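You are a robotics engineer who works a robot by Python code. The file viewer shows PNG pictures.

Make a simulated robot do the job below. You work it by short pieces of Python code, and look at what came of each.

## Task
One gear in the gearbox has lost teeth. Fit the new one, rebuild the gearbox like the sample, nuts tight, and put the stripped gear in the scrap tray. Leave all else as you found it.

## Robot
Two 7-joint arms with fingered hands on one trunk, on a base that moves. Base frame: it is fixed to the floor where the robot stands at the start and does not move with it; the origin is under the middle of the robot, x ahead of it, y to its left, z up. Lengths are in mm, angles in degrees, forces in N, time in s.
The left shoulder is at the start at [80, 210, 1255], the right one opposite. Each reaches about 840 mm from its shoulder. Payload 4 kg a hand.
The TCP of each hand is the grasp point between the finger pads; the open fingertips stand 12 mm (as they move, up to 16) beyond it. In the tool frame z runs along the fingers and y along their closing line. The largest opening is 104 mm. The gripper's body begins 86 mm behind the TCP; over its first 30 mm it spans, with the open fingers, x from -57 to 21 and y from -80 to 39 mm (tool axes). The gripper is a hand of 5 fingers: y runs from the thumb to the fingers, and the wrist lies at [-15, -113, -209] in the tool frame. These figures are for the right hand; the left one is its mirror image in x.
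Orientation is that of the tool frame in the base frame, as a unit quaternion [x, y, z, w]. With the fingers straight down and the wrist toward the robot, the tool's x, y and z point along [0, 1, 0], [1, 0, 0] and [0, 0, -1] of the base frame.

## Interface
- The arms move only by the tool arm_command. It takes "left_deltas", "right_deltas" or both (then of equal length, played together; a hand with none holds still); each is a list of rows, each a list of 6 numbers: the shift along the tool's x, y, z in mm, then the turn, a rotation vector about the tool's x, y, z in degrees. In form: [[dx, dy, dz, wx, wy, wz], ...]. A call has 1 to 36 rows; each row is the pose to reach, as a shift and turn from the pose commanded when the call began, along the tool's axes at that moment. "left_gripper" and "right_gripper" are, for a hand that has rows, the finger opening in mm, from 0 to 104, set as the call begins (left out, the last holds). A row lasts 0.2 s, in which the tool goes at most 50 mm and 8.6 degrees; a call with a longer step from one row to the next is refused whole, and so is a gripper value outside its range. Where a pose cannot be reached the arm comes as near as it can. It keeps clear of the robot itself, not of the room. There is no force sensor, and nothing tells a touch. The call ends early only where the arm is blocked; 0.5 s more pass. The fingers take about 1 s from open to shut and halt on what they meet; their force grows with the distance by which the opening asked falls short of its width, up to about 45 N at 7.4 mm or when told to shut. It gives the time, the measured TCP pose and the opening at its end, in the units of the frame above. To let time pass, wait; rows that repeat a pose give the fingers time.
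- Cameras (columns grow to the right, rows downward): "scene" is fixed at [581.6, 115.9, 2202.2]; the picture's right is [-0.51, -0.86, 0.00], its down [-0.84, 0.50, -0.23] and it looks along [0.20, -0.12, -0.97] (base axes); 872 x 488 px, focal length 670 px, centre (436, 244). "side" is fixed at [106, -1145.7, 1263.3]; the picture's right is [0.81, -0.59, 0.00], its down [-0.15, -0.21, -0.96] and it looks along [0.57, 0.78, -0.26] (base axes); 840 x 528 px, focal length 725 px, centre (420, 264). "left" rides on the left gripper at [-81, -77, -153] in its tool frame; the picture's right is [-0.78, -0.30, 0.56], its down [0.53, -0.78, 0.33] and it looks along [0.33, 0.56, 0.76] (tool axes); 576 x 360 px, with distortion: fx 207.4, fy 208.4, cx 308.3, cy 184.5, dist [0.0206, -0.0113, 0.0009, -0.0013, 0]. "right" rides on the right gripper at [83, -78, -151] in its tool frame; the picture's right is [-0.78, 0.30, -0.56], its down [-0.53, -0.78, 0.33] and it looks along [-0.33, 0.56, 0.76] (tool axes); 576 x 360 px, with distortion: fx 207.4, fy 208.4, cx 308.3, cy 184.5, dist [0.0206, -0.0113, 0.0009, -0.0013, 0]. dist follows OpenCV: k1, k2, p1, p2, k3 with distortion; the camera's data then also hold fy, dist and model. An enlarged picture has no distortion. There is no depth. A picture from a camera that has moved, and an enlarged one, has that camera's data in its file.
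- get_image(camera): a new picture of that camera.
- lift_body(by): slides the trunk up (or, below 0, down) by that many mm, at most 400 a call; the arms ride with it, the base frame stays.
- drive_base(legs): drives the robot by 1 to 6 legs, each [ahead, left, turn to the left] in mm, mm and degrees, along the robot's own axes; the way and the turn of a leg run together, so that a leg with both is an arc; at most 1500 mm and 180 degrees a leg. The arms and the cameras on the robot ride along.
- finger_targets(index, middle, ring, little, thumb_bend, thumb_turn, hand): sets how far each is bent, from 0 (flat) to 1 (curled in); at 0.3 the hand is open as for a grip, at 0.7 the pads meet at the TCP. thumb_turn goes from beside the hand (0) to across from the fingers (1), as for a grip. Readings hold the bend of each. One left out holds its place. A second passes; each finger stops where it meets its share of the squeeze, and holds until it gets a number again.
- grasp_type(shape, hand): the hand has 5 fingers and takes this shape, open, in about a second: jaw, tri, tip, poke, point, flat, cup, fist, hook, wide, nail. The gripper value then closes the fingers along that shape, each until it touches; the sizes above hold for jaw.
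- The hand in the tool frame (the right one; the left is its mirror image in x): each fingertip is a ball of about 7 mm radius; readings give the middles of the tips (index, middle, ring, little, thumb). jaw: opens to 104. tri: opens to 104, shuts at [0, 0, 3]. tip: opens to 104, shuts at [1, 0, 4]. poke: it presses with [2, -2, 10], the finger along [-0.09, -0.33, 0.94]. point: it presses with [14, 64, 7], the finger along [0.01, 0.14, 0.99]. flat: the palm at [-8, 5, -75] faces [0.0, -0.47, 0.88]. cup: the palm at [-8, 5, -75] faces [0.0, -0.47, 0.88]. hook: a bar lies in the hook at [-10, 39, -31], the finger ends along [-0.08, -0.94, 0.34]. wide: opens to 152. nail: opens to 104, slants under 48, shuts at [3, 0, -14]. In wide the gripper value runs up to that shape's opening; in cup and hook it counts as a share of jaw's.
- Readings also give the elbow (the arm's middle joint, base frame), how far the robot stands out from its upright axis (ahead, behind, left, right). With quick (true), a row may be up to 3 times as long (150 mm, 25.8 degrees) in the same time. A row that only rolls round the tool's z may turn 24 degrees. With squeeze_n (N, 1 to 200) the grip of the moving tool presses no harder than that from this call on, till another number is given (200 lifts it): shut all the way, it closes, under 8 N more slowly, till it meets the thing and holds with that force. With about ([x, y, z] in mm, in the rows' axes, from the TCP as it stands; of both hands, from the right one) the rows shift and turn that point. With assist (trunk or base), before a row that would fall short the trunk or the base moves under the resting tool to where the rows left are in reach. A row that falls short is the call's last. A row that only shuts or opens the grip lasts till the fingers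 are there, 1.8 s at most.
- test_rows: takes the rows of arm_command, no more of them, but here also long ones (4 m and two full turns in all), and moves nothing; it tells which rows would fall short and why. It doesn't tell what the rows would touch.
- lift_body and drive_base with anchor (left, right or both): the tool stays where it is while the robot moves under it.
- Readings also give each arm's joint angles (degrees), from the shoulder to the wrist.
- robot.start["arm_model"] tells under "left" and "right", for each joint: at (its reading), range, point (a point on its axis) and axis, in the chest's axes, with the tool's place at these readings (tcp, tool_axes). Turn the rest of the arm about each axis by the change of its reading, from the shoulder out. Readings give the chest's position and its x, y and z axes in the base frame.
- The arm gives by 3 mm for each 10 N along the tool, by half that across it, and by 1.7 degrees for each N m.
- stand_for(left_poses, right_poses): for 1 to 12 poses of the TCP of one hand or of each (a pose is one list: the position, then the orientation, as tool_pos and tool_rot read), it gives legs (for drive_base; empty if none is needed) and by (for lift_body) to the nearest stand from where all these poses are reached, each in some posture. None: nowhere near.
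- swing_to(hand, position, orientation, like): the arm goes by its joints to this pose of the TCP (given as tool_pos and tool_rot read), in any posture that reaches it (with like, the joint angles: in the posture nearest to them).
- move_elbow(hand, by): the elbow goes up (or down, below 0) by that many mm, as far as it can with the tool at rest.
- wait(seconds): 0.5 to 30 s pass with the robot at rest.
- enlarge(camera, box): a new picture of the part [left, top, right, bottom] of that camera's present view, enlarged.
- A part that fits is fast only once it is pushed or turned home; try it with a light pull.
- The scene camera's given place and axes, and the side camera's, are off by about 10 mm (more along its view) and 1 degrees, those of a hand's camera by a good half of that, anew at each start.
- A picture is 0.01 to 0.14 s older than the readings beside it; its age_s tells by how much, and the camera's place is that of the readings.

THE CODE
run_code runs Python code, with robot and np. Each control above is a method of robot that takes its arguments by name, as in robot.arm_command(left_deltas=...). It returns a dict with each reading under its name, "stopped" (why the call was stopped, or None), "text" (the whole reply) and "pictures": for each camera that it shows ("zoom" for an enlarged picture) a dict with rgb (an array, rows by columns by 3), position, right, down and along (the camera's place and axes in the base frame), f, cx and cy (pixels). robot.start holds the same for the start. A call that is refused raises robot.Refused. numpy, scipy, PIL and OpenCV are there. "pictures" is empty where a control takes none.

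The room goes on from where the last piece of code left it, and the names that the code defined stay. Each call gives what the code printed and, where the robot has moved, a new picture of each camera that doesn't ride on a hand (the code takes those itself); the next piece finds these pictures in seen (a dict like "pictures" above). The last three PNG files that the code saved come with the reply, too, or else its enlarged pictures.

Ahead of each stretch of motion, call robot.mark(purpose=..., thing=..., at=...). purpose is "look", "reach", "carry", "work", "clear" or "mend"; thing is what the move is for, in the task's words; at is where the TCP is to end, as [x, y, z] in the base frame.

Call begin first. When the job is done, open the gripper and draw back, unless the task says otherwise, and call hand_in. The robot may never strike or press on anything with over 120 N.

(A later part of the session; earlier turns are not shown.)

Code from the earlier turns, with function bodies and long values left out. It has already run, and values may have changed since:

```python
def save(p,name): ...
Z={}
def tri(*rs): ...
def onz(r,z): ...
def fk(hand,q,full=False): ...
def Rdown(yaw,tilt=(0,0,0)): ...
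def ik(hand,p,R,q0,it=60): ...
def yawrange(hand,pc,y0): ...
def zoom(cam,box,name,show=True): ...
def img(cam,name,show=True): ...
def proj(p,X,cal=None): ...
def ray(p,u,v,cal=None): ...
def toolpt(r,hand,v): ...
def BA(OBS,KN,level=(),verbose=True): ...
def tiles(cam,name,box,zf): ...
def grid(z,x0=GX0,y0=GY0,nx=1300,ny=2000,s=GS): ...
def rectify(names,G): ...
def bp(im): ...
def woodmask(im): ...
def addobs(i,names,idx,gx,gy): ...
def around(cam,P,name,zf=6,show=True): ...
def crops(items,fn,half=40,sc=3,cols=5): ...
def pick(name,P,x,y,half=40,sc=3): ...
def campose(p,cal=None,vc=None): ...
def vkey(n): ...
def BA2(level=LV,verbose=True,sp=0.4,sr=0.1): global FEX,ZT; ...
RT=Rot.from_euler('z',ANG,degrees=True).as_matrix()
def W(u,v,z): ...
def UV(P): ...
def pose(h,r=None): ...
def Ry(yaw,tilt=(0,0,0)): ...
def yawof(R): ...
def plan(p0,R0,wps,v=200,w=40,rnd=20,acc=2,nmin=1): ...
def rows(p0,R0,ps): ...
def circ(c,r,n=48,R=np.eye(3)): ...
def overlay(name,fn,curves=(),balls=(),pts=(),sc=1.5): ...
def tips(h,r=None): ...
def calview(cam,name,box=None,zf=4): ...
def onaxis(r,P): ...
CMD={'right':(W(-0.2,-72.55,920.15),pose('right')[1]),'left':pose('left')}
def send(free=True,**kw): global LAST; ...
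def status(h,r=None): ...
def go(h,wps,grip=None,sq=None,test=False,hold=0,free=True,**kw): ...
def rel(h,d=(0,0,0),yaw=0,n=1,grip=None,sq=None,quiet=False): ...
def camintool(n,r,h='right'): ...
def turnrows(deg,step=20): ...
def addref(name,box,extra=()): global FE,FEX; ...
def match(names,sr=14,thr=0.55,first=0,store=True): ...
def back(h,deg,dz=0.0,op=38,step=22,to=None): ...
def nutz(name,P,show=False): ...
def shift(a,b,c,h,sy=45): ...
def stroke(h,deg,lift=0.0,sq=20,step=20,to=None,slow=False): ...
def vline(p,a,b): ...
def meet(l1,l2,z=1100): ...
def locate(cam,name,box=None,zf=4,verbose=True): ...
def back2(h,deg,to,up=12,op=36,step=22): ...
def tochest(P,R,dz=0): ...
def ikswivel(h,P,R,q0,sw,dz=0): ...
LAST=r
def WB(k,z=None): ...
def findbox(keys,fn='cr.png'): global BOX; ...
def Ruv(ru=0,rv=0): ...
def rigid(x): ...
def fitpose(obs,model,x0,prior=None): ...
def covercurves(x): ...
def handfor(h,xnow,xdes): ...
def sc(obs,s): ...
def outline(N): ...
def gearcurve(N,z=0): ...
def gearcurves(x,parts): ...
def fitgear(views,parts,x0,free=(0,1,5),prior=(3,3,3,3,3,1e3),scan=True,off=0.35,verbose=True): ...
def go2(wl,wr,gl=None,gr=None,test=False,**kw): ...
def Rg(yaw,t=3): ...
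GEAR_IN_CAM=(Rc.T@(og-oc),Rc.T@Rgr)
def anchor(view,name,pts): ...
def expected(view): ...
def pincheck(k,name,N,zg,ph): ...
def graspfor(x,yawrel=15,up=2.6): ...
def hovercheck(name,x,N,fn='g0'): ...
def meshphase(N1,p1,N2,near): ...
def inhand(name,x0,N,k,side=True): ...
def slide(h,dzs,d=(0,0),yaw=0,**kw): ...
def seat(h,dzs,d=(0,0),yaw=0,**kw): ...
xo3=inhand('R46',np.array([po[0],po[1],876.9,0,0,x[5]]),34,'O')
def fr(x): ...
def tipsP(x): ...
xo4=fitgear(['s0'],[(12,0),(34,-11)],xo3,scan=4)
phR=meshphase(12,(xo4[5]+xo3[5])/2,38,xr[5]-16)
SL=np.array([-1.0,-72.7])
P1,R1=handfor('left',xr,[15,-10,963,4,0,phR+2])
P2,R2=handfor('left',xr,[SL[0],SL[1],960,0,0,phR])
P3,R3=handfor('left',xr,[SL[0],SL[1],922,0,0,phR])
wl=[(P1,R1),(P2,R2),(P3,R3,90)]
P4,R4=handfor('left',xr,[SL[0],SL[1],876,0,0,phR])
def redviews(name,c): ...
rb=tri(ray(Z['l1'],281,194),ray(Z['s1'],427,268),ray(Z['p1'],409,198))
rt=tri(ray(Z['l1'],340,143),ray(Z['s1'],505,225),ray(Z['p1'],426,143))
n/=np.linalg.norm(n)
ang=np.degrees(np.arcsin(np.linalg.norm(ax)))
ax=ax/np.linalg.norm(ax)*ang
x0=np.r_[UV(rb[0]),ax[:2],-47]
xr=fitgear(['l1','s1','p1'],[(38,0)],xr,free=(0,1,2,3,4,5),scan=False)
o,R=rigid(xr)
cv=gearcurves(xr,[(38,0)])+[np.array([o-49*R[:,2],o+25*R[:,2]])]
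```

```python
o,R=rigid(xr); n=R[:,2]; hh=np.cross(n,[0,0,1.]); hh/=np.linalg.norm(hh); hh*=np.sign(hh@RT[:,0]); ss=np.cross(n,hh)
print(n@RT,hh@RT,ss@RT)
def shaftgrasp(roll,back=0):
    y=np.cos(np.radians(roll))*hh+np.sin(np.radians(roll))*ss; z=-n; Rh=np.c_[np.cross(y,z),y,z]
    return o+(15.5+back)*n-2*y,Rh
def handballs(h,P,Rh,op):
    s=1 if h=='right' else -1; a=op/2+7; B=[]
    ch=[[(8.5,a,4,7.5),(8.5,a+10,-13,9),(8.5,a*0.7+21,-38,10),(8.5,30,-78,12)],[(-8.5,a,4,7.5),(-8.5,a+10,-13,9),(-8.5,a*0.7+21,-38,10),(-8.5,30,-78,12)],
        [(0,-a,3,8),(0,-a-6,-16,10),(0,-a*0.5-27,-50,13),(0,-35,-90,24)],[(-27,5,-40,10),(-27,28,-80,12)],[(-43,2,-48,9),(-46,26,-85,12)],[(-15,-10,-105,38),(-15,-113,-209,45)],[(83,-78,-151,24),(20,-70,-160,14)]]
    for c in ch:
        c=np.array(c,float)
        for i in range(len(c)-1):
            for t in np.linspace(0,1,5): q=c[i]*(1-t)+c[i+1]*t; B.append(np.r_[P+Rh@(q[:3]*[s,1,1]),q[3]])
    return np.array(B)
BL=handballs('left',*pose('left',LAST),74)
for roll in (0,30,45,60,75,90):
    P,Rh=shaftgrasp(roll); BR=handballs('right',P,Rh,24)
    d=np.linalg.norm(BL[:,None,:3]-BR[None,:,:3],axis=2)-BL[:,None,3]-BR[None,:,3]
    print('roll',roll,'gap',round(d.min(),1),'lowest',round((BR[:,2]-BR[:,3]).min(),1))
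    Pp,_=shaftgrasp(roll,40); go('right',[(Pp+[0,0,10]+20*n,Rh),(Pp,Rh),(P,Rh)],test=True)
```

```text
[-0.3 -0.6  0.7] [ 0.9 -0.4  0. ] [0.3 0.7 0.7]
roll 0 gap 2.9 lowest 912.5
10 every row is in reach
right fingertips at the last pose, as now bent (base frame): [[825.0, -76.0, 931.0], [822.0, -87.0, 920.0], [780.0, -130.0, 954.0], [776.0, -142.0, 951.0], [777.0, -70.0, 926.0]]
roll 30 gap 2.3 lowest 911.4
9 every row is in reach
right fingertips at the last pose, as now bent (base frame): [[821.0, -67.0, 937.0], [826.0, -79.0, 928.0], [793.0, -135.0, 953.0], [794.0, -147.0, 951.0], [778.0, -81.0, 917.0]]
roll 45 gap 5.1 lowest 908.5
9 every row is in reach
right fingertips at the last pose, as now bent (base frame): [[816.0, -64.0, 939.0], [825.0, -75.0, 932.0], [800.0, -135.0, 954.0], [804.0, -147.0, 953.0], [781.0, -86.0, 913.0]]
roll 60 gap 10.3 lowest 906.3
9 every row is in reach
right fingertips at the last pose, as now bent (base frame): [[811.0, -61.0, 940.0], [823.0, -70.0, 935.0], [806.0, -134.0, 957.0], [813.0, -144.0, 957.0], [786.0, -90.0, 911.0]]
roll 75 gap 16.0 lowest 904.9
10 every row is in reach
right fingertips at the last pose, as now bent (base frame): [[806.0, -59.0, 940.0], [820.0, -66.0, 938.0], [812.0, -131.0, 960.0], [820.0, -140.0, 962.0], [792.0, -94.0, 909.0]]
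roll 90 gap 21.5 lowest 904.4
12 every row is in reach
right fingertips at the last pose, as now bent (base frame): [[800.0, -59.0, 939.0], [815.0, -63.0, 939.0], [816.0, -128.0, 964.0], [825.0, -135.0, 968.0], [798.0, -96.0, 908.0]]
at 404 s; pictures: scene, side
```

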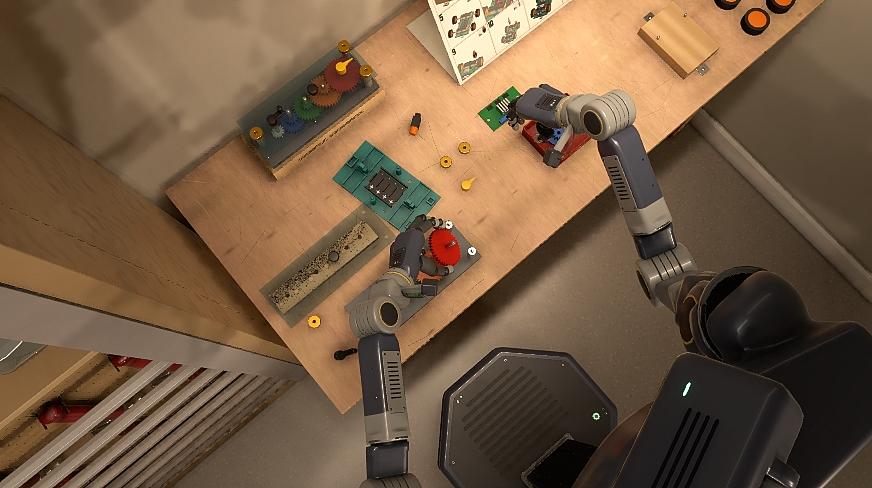

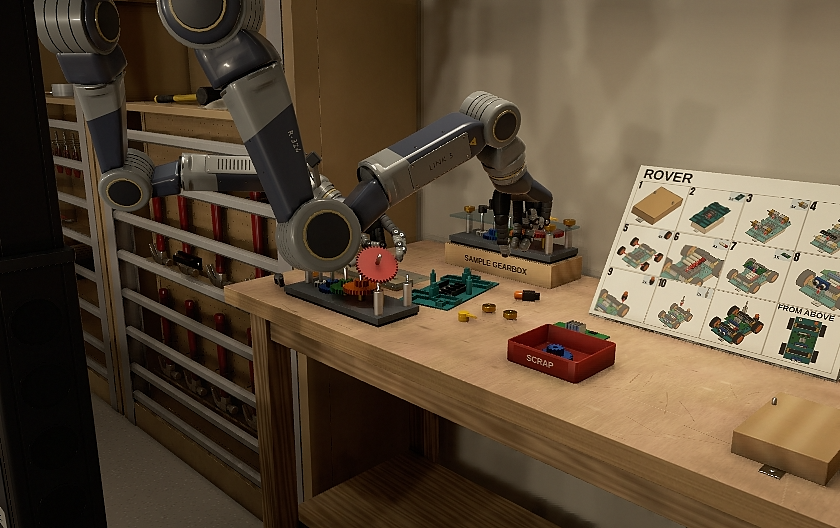

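```python
Pp,Rh=shaftgrasp(62,26); Pg,_=shaftgrasp(62)
robot.mark(purpose='mend',thing='red gear: take it over by its shaft',at=[float(a) for a in Pg])
go('right',[(Pp+45*n+[0,0,4],Rh),(Pp,Rh,90)],grip=22)
locate('right','R52'); around('right',o+10*n,'g0',3.2,False); Z['g0']['view']='R52'
around('scene',o,'s1',10,False); around('side',o,'p1',7,False)
xr2=fitgear(['g0'],[(38,0)],xr,free=(0,1,2,3,4,5),scan=False)
cv=gearcurves(xr2,[(38,0)])+[np.array([o-49*n,o+25*n])]
overlay('g0','g0.png',cv,tips('right'),sc=1.5); overlay('s1','s1.png',cv,tips('right'),sc=1.2); overlay('p1','p1.png',cv,tips('right'),sc=1.2)
oc,Rc=campose(Z['g0']); pm,Rm=pose('right',LAST); print('shaft top in tool (reading)',Rm.T@(o+25*n-pm), LAST['left_fingertips'])
```

```text
right t 406.7 cmd [-14.2 -93.9 947.1] 31.0 err [-2.   1.5  1. ] [-0.1  0.3 -0. ] w 21.4 stopped None
   tips [8.5, 17.5, 4.2] [-8.6, 18.3, 3.9] [-0.2, -18.5, 2.7] q [47.6, -6.0, -29.4, 90.6, 73.6, -67.3, -70.3] elbow [-426.7 -183.2 1038.6] chestz 1335.0
R52_0 9 [-1.2 -0.5] [0.5 0.4]
R52 n 9 corr [-0.37, -0.35, -0.87, -0.04, 0.01, -0.05] med 0.078
gear [(38, 0)] [-0.47, -66.76, 916.82, 38.48, -16.37, -47.24] score 0.685
shaft top in tool (reading) [-2.6  2.2 16.9] [[-8.0, 41.9, 3.8], [9.6, 43.9, 3.2], [25.1, -6.4, -57.5], [36.1, -8.3, -63.9], [-0.3, -45.5, 3.0]]
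at 407 s; pictures: scene, side, g0.png, s1.png, p1.png
```

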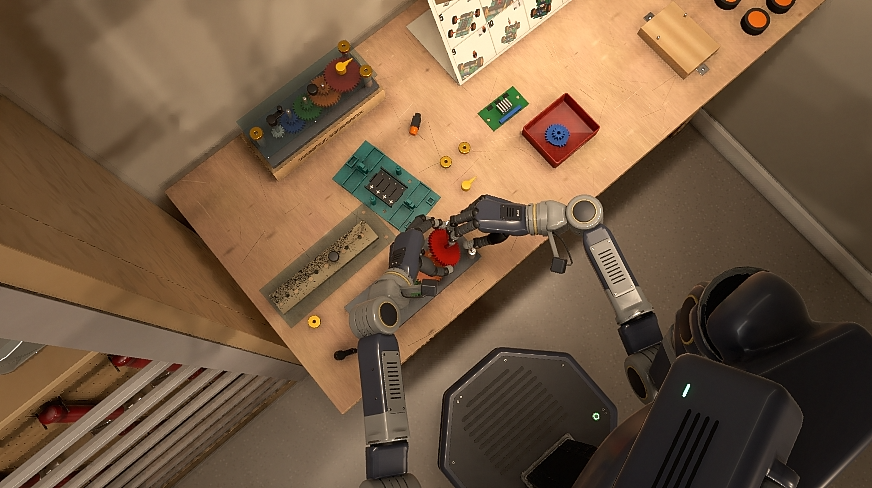

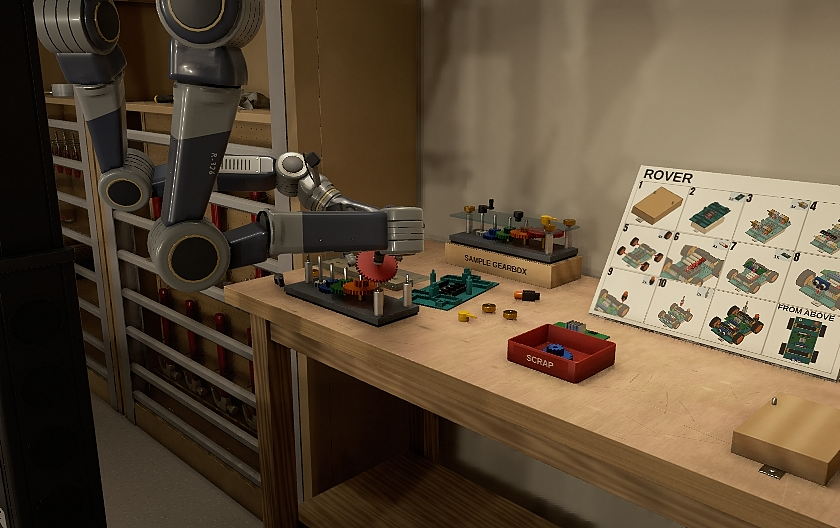

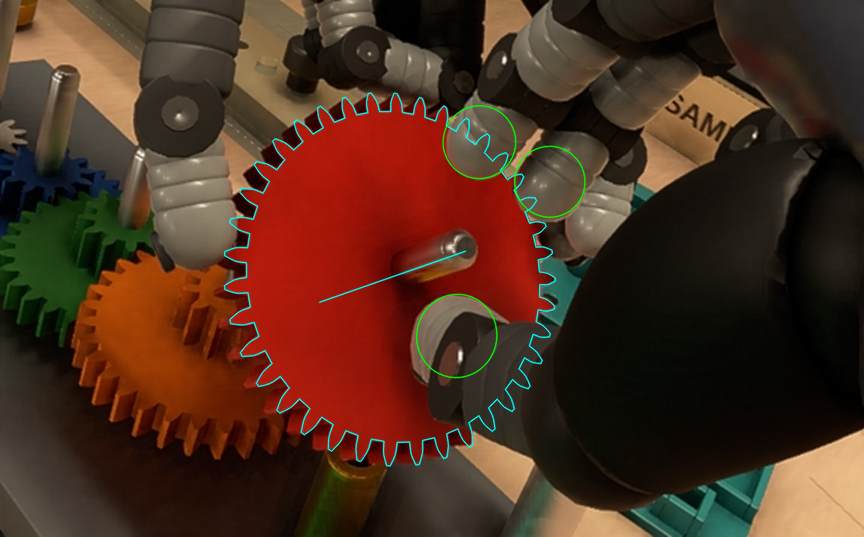

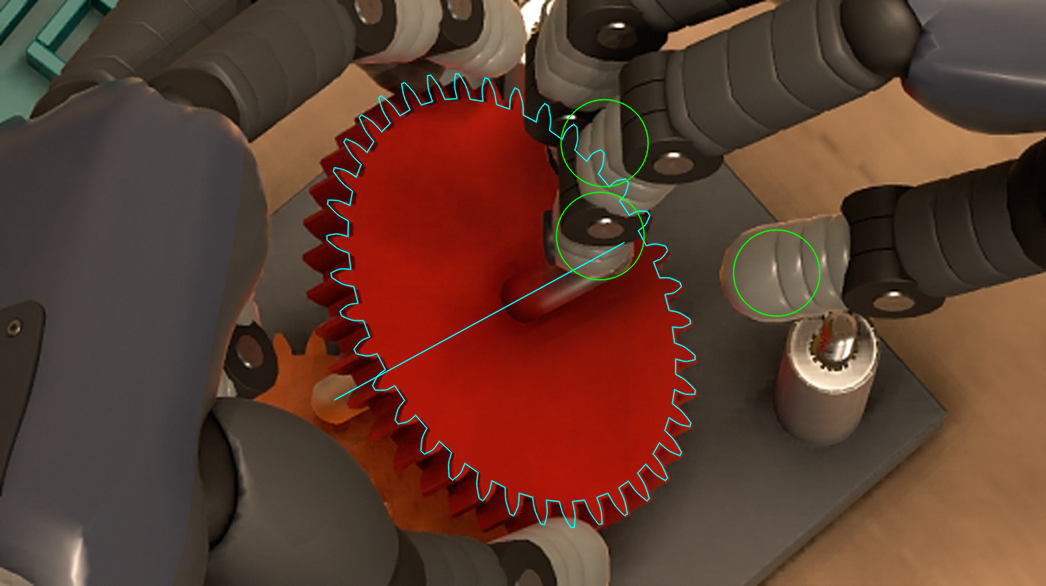

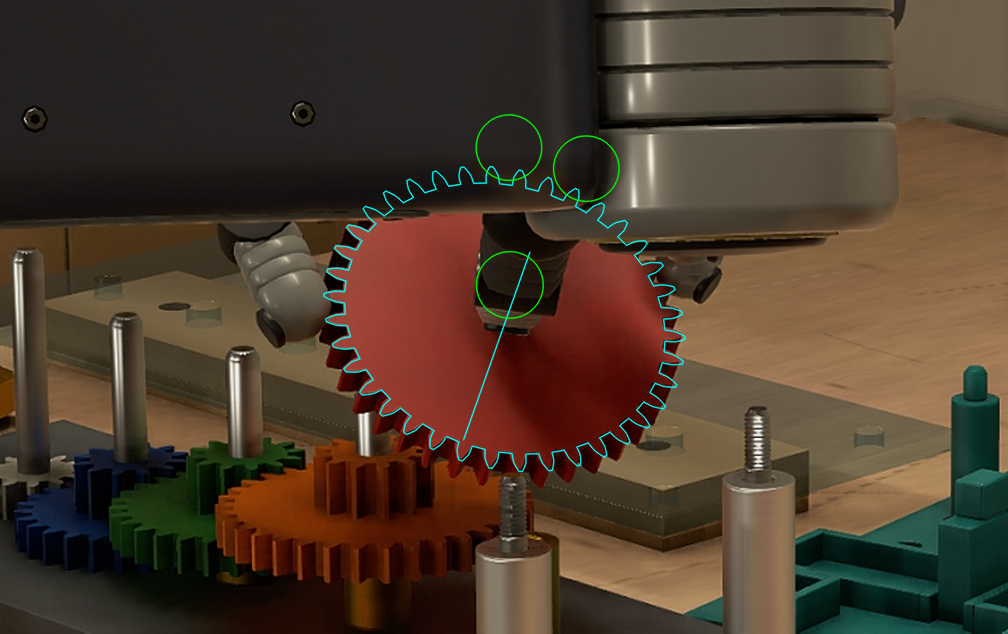

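```python
oc,Rc=campose(Z['g0']); c=oc+Rc@GEAR_IN_CAM[0]
o2,R2_=rigid(xr2); pC,RC=CMD['right']
print('shaft top - hand centre, tool axes',RC.T@(o2+25*R2_[:,2]-c),' centre in tool (reading)',Rm.T@(c-pm))
d=RC.T@(o2+15.5*R2_[:,2]-c); print(d)
```

```text
shaft top - hand centre, tool axes [-1.   1.7 15.4]  centre in tool (reading) [-1.4  1.5  2.7]
[-1.   1.7 24.9]
at 407 s; pictures: none, as the robot has not moved
```

```python
rw=[[-1*t,-0.3*t,26.5*s,0,0,0] for t,s in ((0.6,0.25),(1,0.6),(1,0.88),(1,1))]
send(free=False,right_deltas=rw); status('right')
rel('right',(0,0,0),n=1,grip=0,sq=12)
locate('right','R53'); around('right',o+10*n,'g0',3.6,False); Z['g0']['view']='R53'
around('left',o+10*n,'l1',3.4,False); Z['l1']['view']='L51'
xr2=fitgear(['g0','l1'],[(38,0)],xr,free=(0,1,2,3,4,5),scan=False)
cv=gearcurves(xr2,[(38,0)])
overlay('g0','g0.png',cv,sc=1.5); overlay('l1','l1.png',cv,sc=1.5); print(LAST['left_fingertips'])
```

```text
right t 407.9 cmd [ -6.8 -78.5 926.8] 31.0 err [0.3 0.5 0.5] [-0.1  0.1 -0.1] w 21.4 stopped None
   tips [8.5, 17.5, 4.2] [-8.6, 18.3, 3.9] [-0.2, -18.5, 2.7] q [45.9, -5.1, -31.5, 86.0, 75.6, -62.6, -73.4] elbow [-425.7 -189.4 1037.6] chestz 1335.0
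right t 409.2 cmd [ -6.8 -78.5 926.8] 31.0 err [-1.7  1.  -0.1] [-0.1  0.1 -0.1] w 0.1 stopped None
   tips [9.4, 7.8, 3.1] [-9.7, 2.1, 3.0] [0.3, -5.9, 1.7] q [46.0, -5.2, -31.5, 85.9, 75.6, -62.7, -73.5] elbow [-424.9 -187.  1039.2] chestz 1335.0
R53_0 8 [-2.2 -1. ] [0.4 0.2]
R53 n 8 corr [-0.68, -1.33, -0.54, -0.05, 0.01, 0.03] med 0.068
gear [(38, 0)] [-0.83, -66.56, 916.62, 37.44, -15.56, -47.45] score 0.597
[[-8.0, 41.9, 3.8], [9.6, 43.9, 3.2], [25.1, -6.4, -57.5], [36.1, -8.3, -63.9], [-0.3, -45.5, 3.0]]
at 409 s; pictures: scene, side, g0.png, l1.png
```

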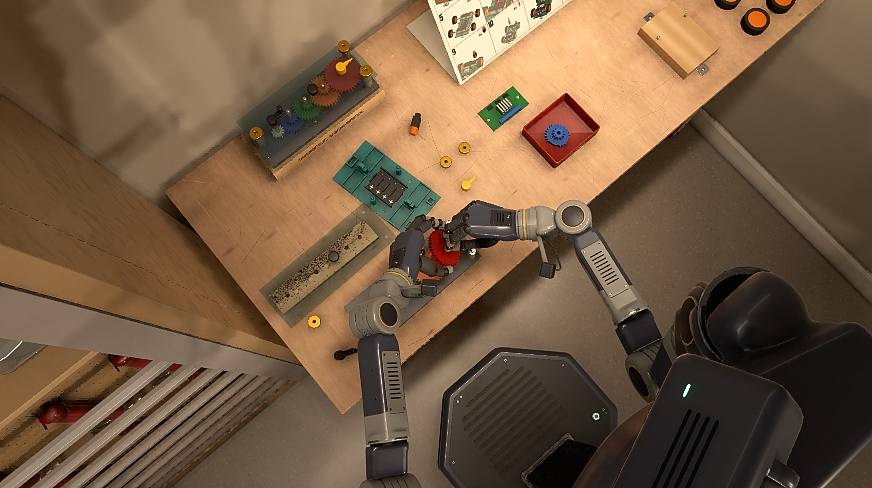

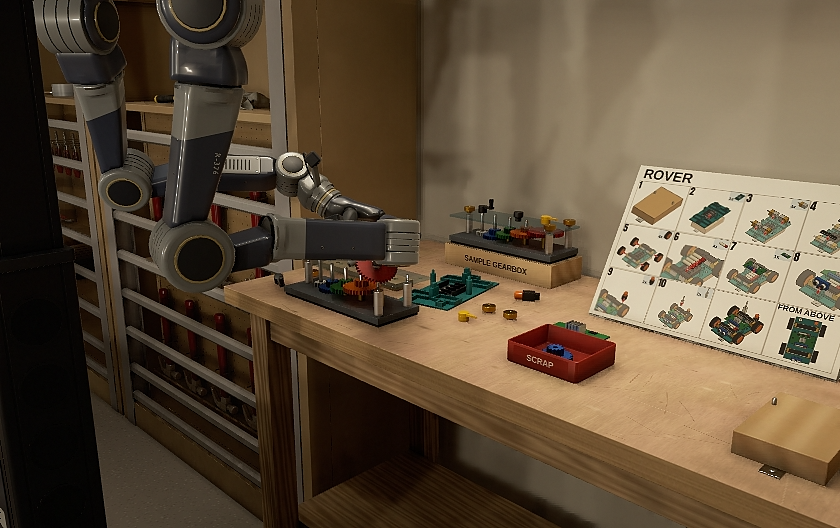

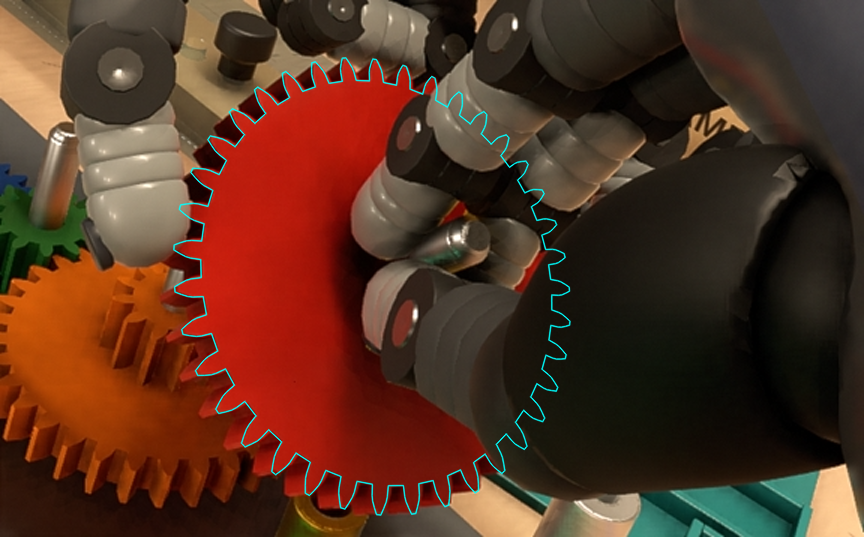

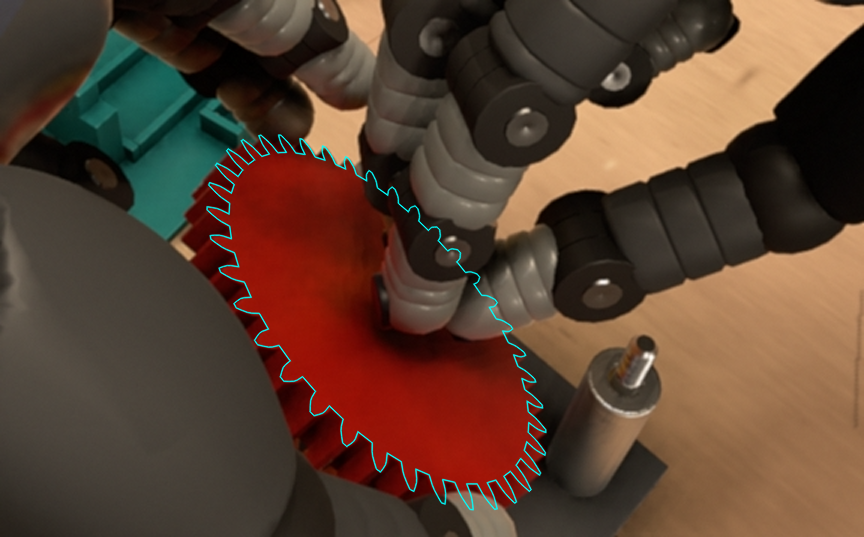

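```python
rel('left',(0,0,0),n=1,grip=92)
status('right')
around('right',o+10*n,'g0',3.6,False); Z['g0']['view']='R53'
around('left',o+10*n,'l1',3.4,False); Z['l1']['view']='L51'
xr3=fitgear(['g0','l1'],[(38,0)],xr2,free=(0,1,2,3,4,5),scan=False,prior=(3,3,3,8,8,100))
cv=gearcurves(xr3,[(38,0)])
overlay('g0','g0.png',cv,sc=1.5); overlay('l1','l1.png',cv,sc=1.5)
```

```text
left t 410.7 cmd [ -0.4 -63.5 927.9] -27.3 err [0.7 0.3 0.3] [-0.2  0.2 -0.1] w 92.3 stopped None
   tips [-7.7, 52.4, 3.6] [8.0, 52.9, 3.5] [-0.7, -54.2, 3.1] q [36.0, 26.3, -71.9, 78.0, 67.7, -43.6, -1.7] elbow [-291.7  299.2 1062.9] chestz 1335.0
right t 410.7 cmd [ -6.8 -78.5 926.8] 31.0 err 0 0 w 0.1 stopped None
   tips [8.7, 3.1, 3.3] [-9.0, 0.8, 3.1] [0.5, -2.6, 1.1] q [46.0, -5.2, -31.5, 85.9, 75.6, -62.6, -73.5] elbow [-424.9 -187.  1039.2] chestz 1335.0
gear [(38, 0)] [1.03, -65.22, 918.7, 37.31, -15.02, -49.15] score 0.638
at 411 s; pictures: scene, side, g0.png, l1.png
```

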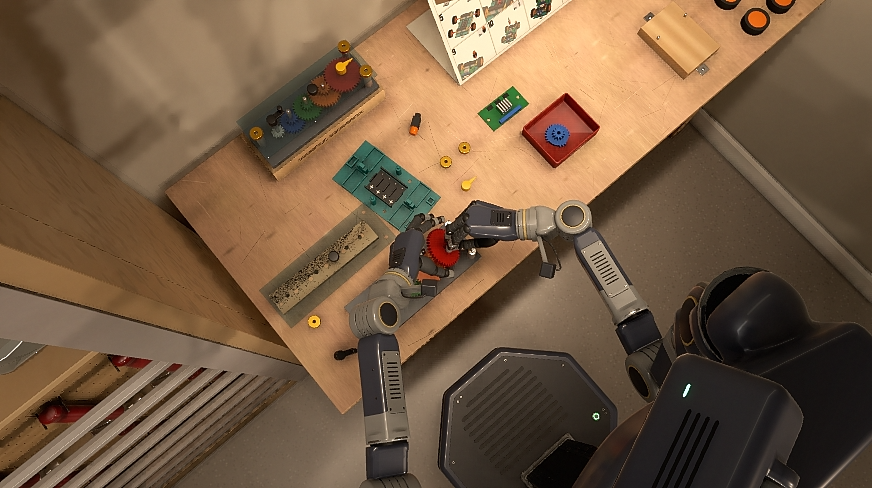

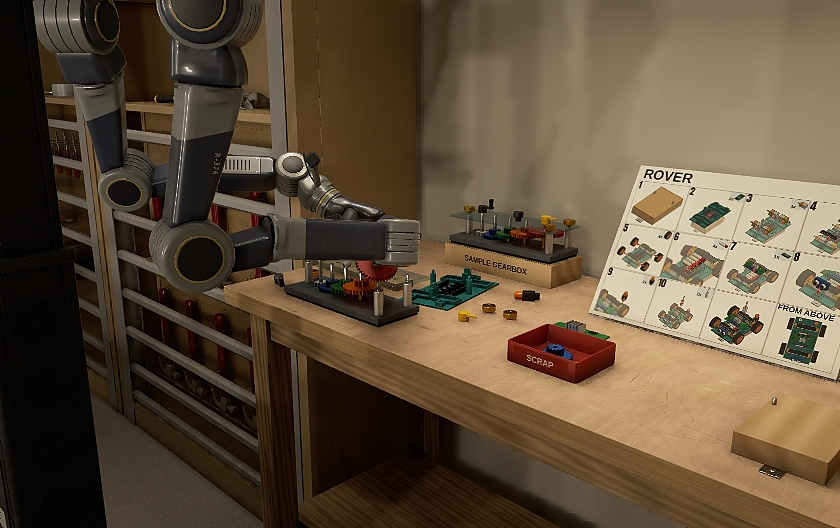

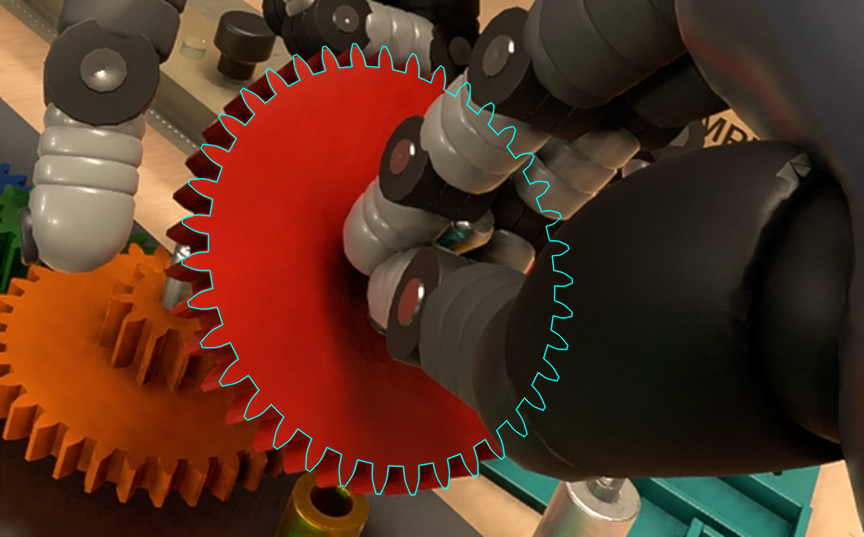

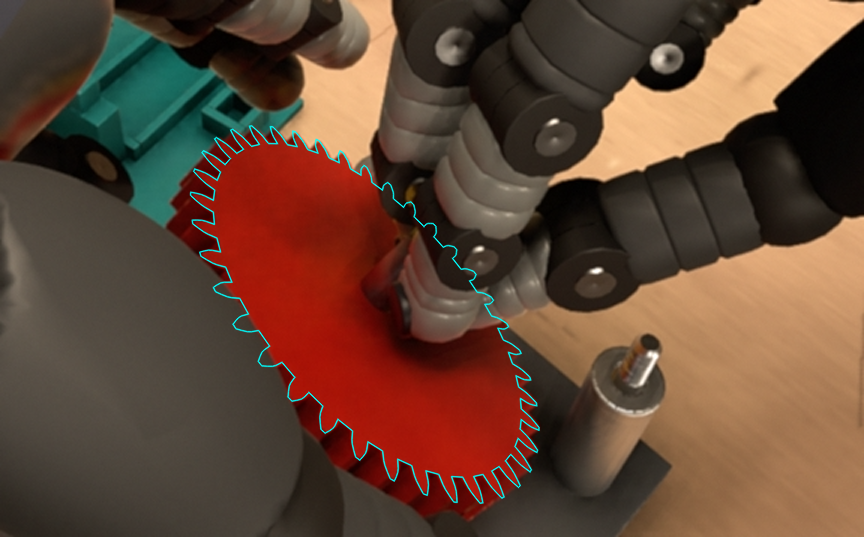

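```python
pL,RL=CMD['left']; pR,RR=CMD['right']
P3,R3=handfor('right',xr3,[SL[0],SL[1],924.5,0,0,phR])
wl=[(pL+35*ss+[0,0,8],RL),(W(90,50,965),Ry(-45)),(W(141,110,903),Ry(-60))]
nn=14
pl_=plan(pL,RL,wl,v=170,w=35,nmin=nn); nn=len(pl_)
pr_=[(pR,RR)]*2+plan(pR,RR,[(P3,R3)],nmin=nn-2,w=30)
pr_=[(p+np.array([0,0,5*np.sin(np.pi*max(0,i-1)/(nn-2))]),R) for i,(p,R) in enumerate(pr_)]
a=dict(left_deltas=rows(pL,RL,pl_),right_deltas=rows(pR,RR,pr_)); print(len(a['left_deltas']),len(a['right_deltas']))
gaps=[]
for (p1,r1_),(p2,r2_) in zip(pl_,pr_):
    BL=handballs('left',p1,r1_,92); BR=handballs('right',p2,r2_,2)
    gaps.append(round((np.linalg.norm(BL[:,None,:3]-BR[None,:,:3],axis=2)-BL[:,None,3]-BR[None,:,3]).min()))
print(gaps); t=robot.test_rows(**a)['text']; print(t)
if t.startswith('every') and min(gaps)>10:
    robot.mark(purpose='carry',thing='red gear and output shaft into the sleeve',at=[float(v) for v in P3-[0,0,48.6]])
    send(**a); status('left'); status('right')
    def redviews(name,c):
        locate('right',name); around('right',W(*c),'g0',3.0,True); Z['g0']['view']=name
        around('scene',W(*c),'s1',10,False); around('side',W(c[0],c[1],c[2]-26),'p1',8,True)
    redviews('R54',[SL[0],SL[1],924.5])
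```

```text
14 14
[21, 35, 44, 54, 64, 75, 86, 98, 109, 115, 123, 134, 149, 158]
every row is in reach
left fingertips at the last pose, as now bent (base frame): [[946.0, 83.0, 899.0], [960.0, 93.0, 899.0], [935.0, 150.0, 958.0], [943.0, 158.0, 965.0], [887.0, 171.0, 900.0]]
right fingertips at the last pose, as now bent (base frame): [[799.0, -71.0, 936.0], [811.0, -84.0, 937.0], [818.0, -101.0, 1005.0], [827.0, -109.0, 1011.0], [801.0, -81.0, 938.0]]
left t 414.0 cmd [140.6 109.8 902.6] -60.1 err [-1.6 -0.6 -1.4] [-0.5  0.1 -0.1] w 91.1 stopped None
   tips [-7.2, 52.7, 4.0] [9.2, 53.0, 3.8] [-0.7, -54.2, 3.1] q [26.8, 52.9, -68.2, 49.8, 78.0, -54.4, -52.5] elbow [-181.1  327.8 1147.6] chestz 1334.2
right t 414.0 cmd [ -5.4 -78.  940.3] 40.5 err [-0.5 -0.3 -0.9] [-0.1 -0.1  0. ] w 0.1 stopped None
   tips [7.9, 1.4, 3.6] [-10.4, -1.0, 2.3] [1.2, 0.1, 0.9] q [33.6, 10.6, -48.1, 100.6, 23.5, -71.8, -24.3] elbow [-358.6 -248.8 1038.7] chestz 1334.2
R54_0 59 [-1.1 -2. ] [0.3 0.7]
R54 n 59 corr [-0.63, -0.71, -0.1, -0.06, 0.03, 0.1] med 0.063
at 414 s; pictures: scene, side, g0.png, p1.png
```

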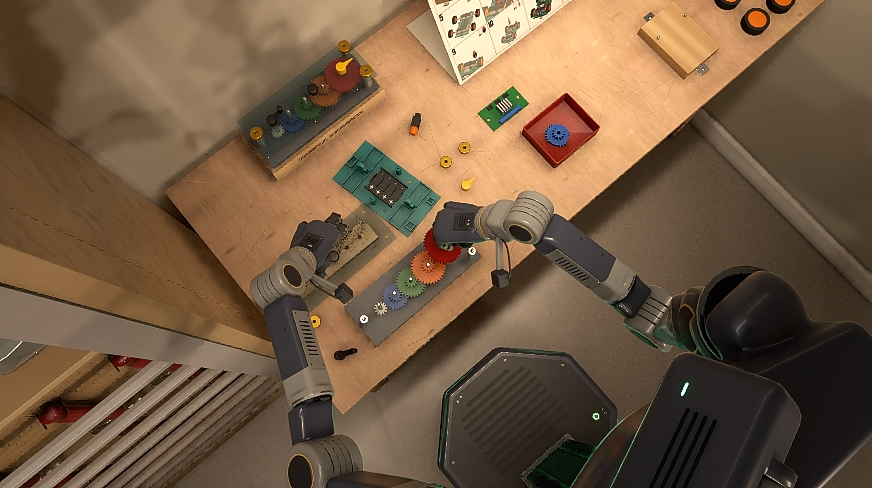

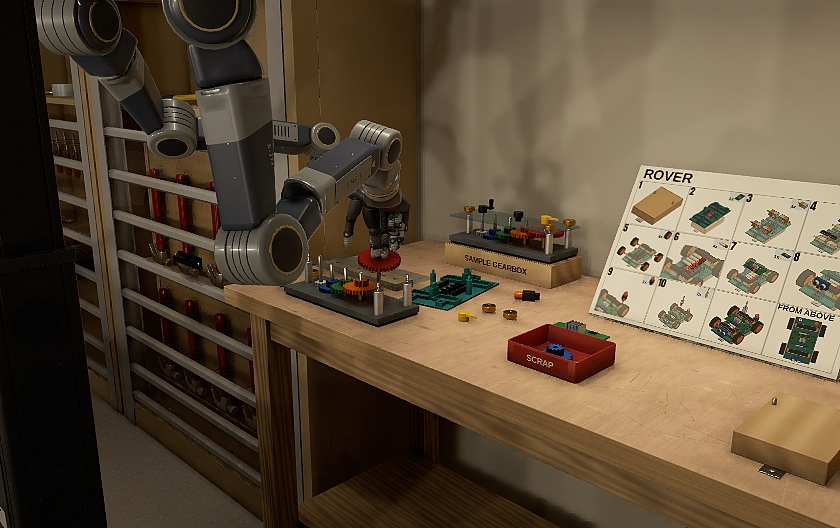

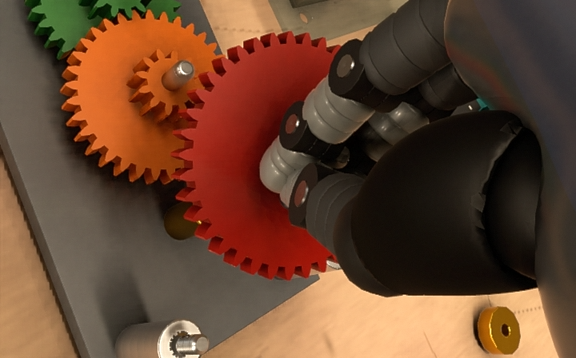

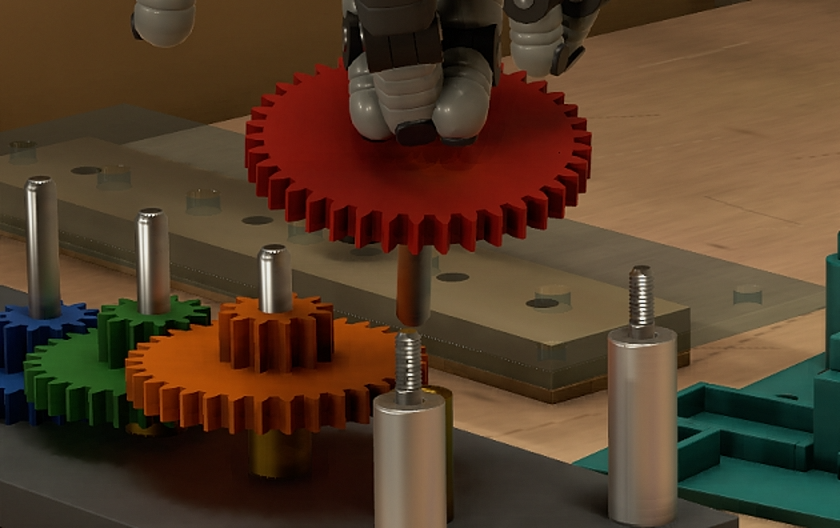

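```python
best=[]
for t in ((8,-10),(4,-5),(12,-12)):
  for c in ((1,-69),(4,-66)):
    x=fitgear(['g0','p1','s1'],[(38,0)],np.r_[c,924,t,phR],scan=True,verbose=False); x=fitgear(['g0','p1','s1'],[(38,0)],x,free=(0,1,2,3,4,5),scan=False,prior=(5,5,5,10,10,100)); best.append(x)
```

```text
gear [(38, 0)] [4.94, -66.91, 924.03, 9.38, -10.16, -47.36] score 0.486
gear [(38, 0)] [4.6, -67.28, 926.52, 13.08, -8.62, -47.57] score 0.678
gear [(38, 0)] [5.23, -66.46, 923.08, 7.89, -14.13, -39.24] score 0.482
gear [(38, 0)] [5.12, -66.49, 922.64, 7.92, -5.57, -47.33] score 0.469
gear [(38, 0)] [3.06, -66.12, 924.36, 15.03, -13.89, -42.14] score 0.438
gear [(38, 0)] [4.6, -67.28, 926.52, 13.08, -8.62, -47.57] score 0.678
at 414 s; pictures: none, as the robot has not moved
```

```python
xr=best[1]; o,R=rigid(xr); print('tip',UV(o-49*R[:,2]))
pm,Rm=pose('right',LAST)
print('gear centre in tool',Rm.T@(o-pm),'axis',Rm.T@R[:,2],'shaft top in tool',Rm.T@(o+25*R[:,2]-pm))
def rcurves(x):
    o,R=rigid(x); return gearcurves(x,[(38,0),(38,-8)])+[circ(o-47.5*R[:,2],4,R=R),circ(o+25*R[:,2],2.5,R=R),circ(W(*SL,867.9),8),circ(W(*SL,867.9),4.8)]
overlay('p1','p1.png',rcurves(xr),sc=1.3); overlay('g0','g0.png',rcurves(xr),sc=1.5)
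around('left',o-20*R[:,2],'l1',4,True)
```

```text
tip [ 11.9 -56.2 879.3]
gear centre in tool [ 1.6 14.6 13.6] axis [-0.1 -0.2 -1. ] shaft top in tool [ -0.4   8.8 -10.6]
at 414 s; pictures: p1.png, g0.png, l1.png
```

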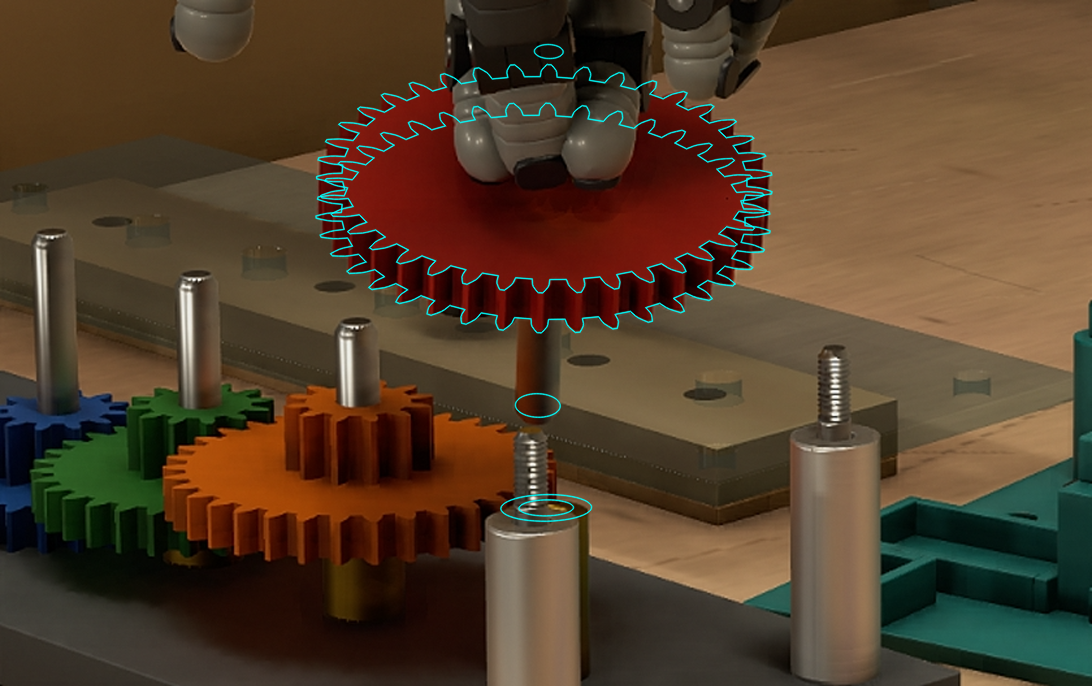

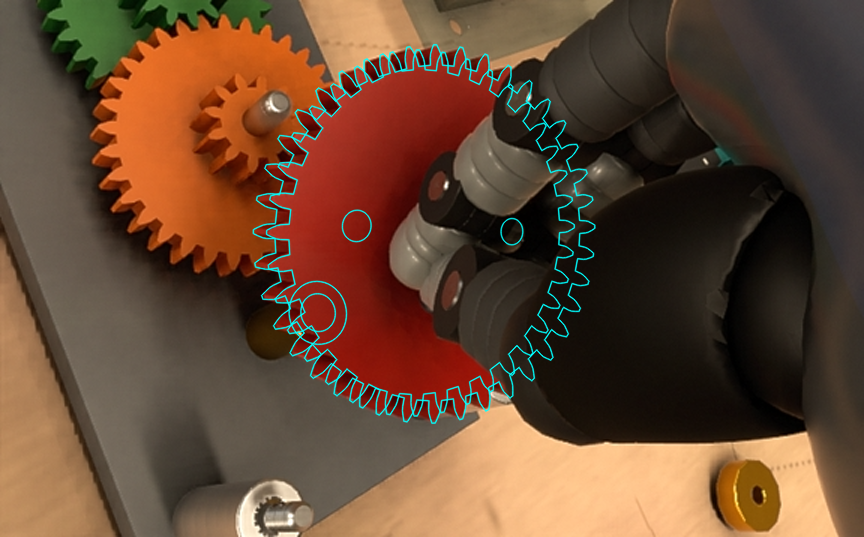

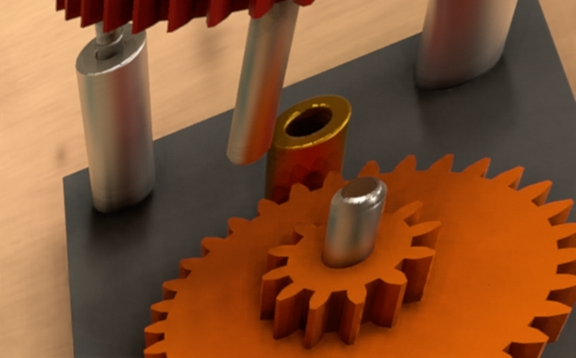

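```python
P3,R3=handfor('right',xr,[SL[0],SL[1],922.6,0,0,phR])
go('right',[(P3,R3)],w=22,free=False)
locate('left','L55',box=[250,0,576,360])
def redfit(name,x0):
    locate('right',name); around('right',W(*x0[:3]),'g0',3.0,False); Z['g0']['view']=name
    around('scene',W(*x0[:3]),'s1',10,False); around('side',W(x0[0],x0[1],x0[2]-26),'p1',8,False)
    around('left',W(x0[0],x0[1],x0[2]-35),'l1',4,False); Z['l1']['view']='L55'
    c=[]
    for d in ((0,0,0),(0,0,1.5),(0,0,-1.5)):
        x=fitgear(['g0','p1','s1'],[(38,0)],np.array(x0)+np.r_[d,0,0,0],scan=6,verbose=False); x=fitgear(['g0','p1','s1'],[(38,0)],x,free=(0,1,2,3,4,5),scan=False,prior=(5,5,5,10,10,100)); c.append(x)
    x=np.median(c,0); o,R=rigid(x); print('tip',UV(o-50*R[:,2]))
    overlay('p1','p1.png',rcurves(x),sc=1.3); overlay('g0','g0.png',rcurves(x),sc=1.5); overlay('l1','l1.png',rcurves(x),sc=1.5); return x
xr=redfit('R55',[SL[0],SL[1],922.6,0,0,phR])
```

```text
right t 415.5 cmd [ -8.7 -79.9 939.8] 40.1 err [0.1 1.7 1.7] [-0.  -0.2  0.3] w 0.1 stopped None
   tips [7.9, 1.4, 3.6] [-10.4, -1.0, 2.3] [1.2, 0.1, 0.9] q [23.1, 23.2, -50.8, 95.3, 18.5, -85.1, -10.9] elbow [-293.6 -267.7 1053. ] chestz 1334.2
L55_0 53 [ 1.6 -2.1] [0.5 0.7]
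L55 n 53 corr [-0.56, 0.3, -1.2, -0.04, 0.01, -0.03] med 0.05
R55_0 79 [-1.  -1.2] [0.6 0.7]
R55 n 79 corr [0.33, -0.53, -0.06, -0.02, 0.14, -0.04] med 0.049
gear [(38, 0)] [-0.2, -69.83, 923.36, 4.54, -1.77, -47.41] score 0.585
gear [(38, 0)] [-0.23, -69.82, 923.73, 4.22, -2.47, -47.45] score 0.625
gear [(38, 0)] [-0.19, -69.83, 923.35, 4.54, -1.76, -47.42] score 0.585
tip [  1.4 -65.9 873.5]
at 415 s; pictures: scene, side, p1.png, g0.png, l1.png
```

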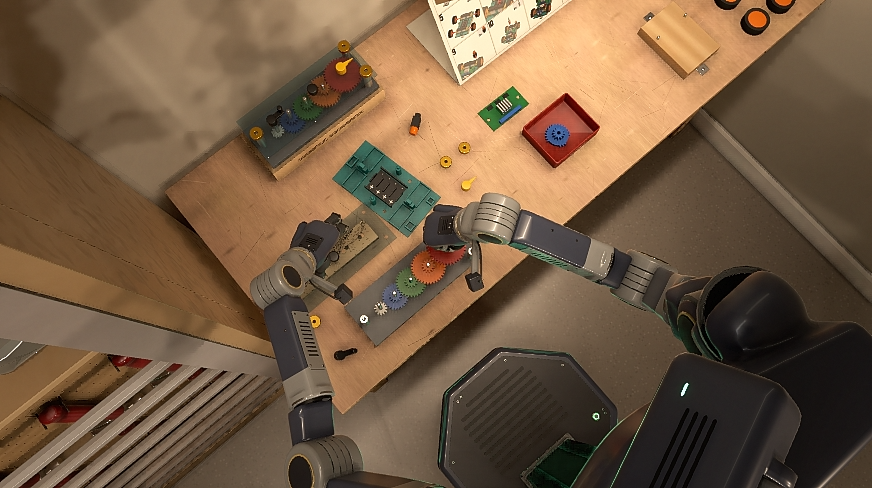

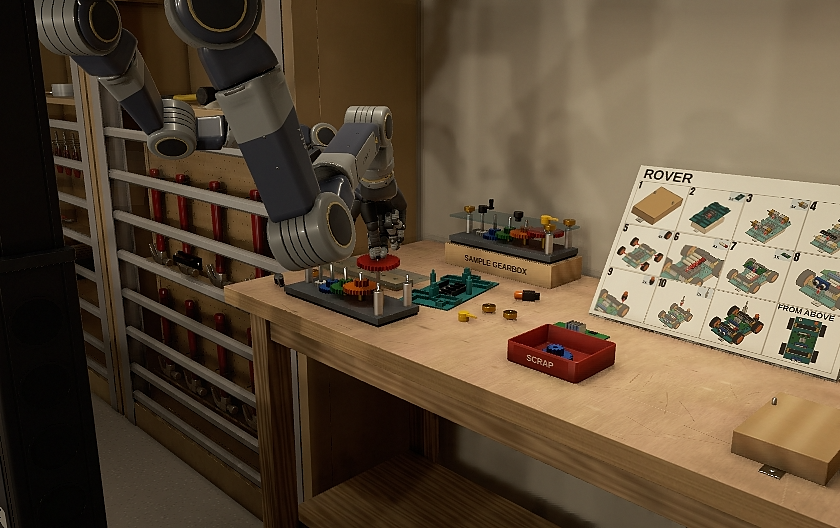

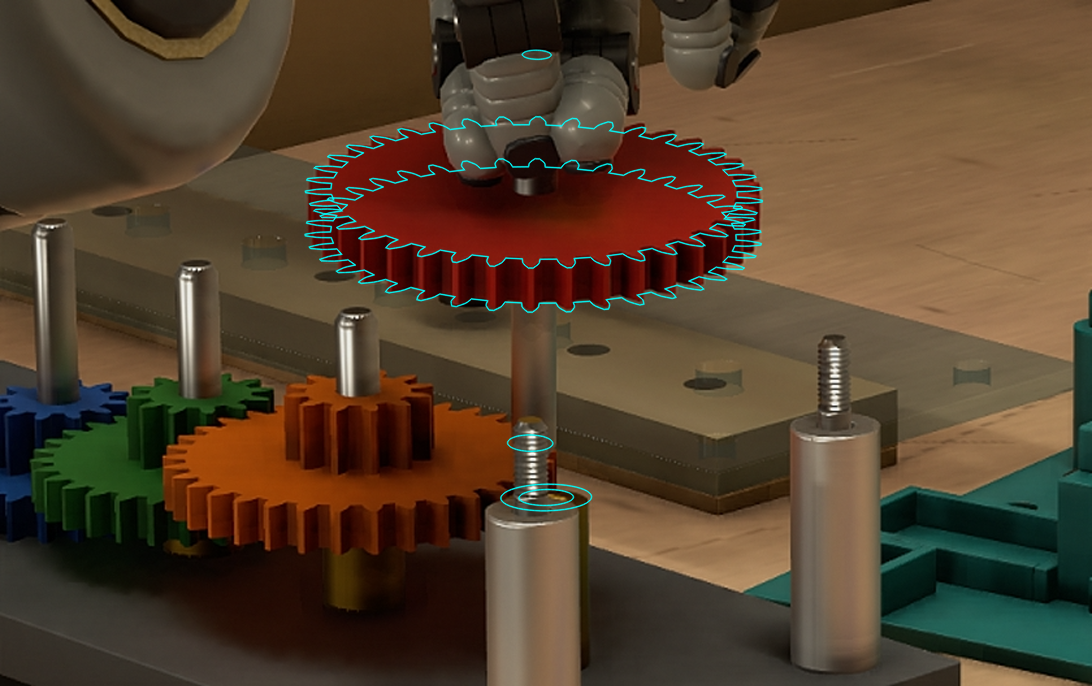

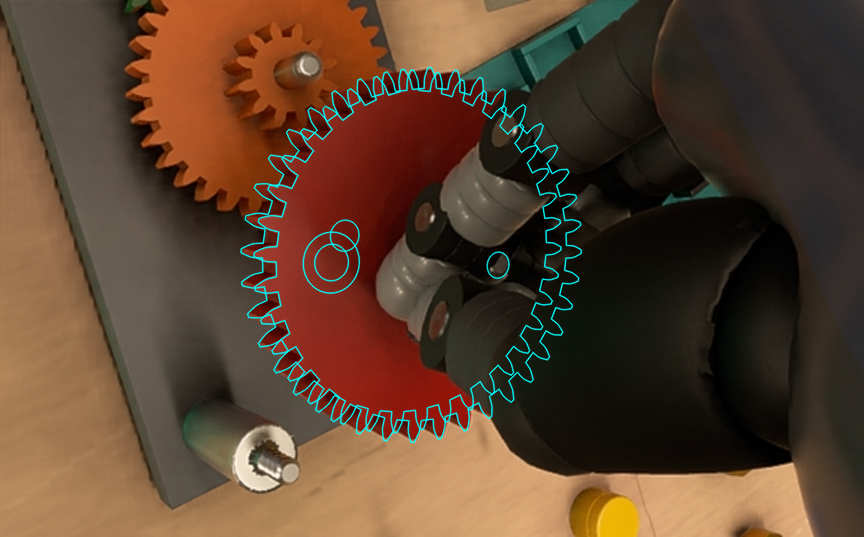

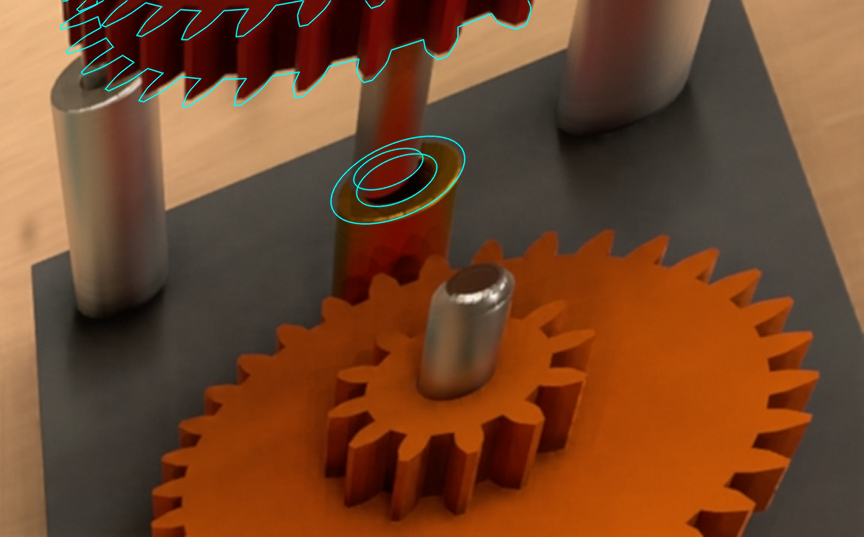

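```python
print(robot.start['arm_model']['right'] if False else [j['range'] for j in robot.start['arm_model']['right']['joints']] if 'joints' in robot.start['arm_model']['right'] else robot.start['arm_model']['right'].keys())
xn=np.array([-0.1,-69.9,923.6,4.2,-2.3,-47.43])
P3,R3=handfor('right',xn,[SL[0],SL[1],921.6,0,0,phR])
rw=rows(*CMD['right'],plan(*CMD['right'],[(P3,R3)],w=15)); t=robot.test_rows(right_deltas=rw)['text']; print(t)
if t.startswith('every'):
    go('right',[(P3,R3)],w=15,free=False)
    xr=redfit('R56',[SL[0],SL[1],921.6,0,0,phR])
```

```text
dict_keys(['at', 'range', 'point', 'axis', 'slides', 'tcp', 'tool_axes'])
every row is in reach
right fingertips at the last pose, as now bent (base frame): [[795.0, -78.0, 935.0], [807.0, -91.0, 938.0], [825.0, -82.0, 1005.0], [834.0, -89.0, 1011.0], [800.0, -83.0, 938.0]]
right t 416.3 cmd [ -8.9 -81.4 938.8] 39.5 err [-0.   0.3  0.5] [-0.1 -0.3  0.3] w 0.1 stopped None
   tips [7.9, 1.4, 3.6] [-10.4, -1.0, 2.3] [1.2, 0.1, 0.9] q [20.0, 26.4, -51.2, 92.8, 17.5, -88.7, -8.0] elbow [-278.4 -268.3 1061.2] chestz 1334.2
R56_0 81 [ 0.3 -0. ] [0.3 0.5]
R56 n 81 corr [0.92, 0.03, -0.09, 0.03, 0.09, 0.01] med 0.053
gear [(38, 0)] [-0.89, -72.42, 921.98, 1.74, -0.89, -47.64] score 0.58
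gear [(38, 0)] [-0.89, -72.41, 921.99, 1.75, -0.9, -47.63] score 0.58
gear [(38, 0)] [-0.6, -72.59, 921.19, 1.12, -2.06, -47.52] score 0.508
tip [ -0.1 -70.9 872. ]
at 416 s; pictures: scene, side, p1.png, g0.png, l1.png
```

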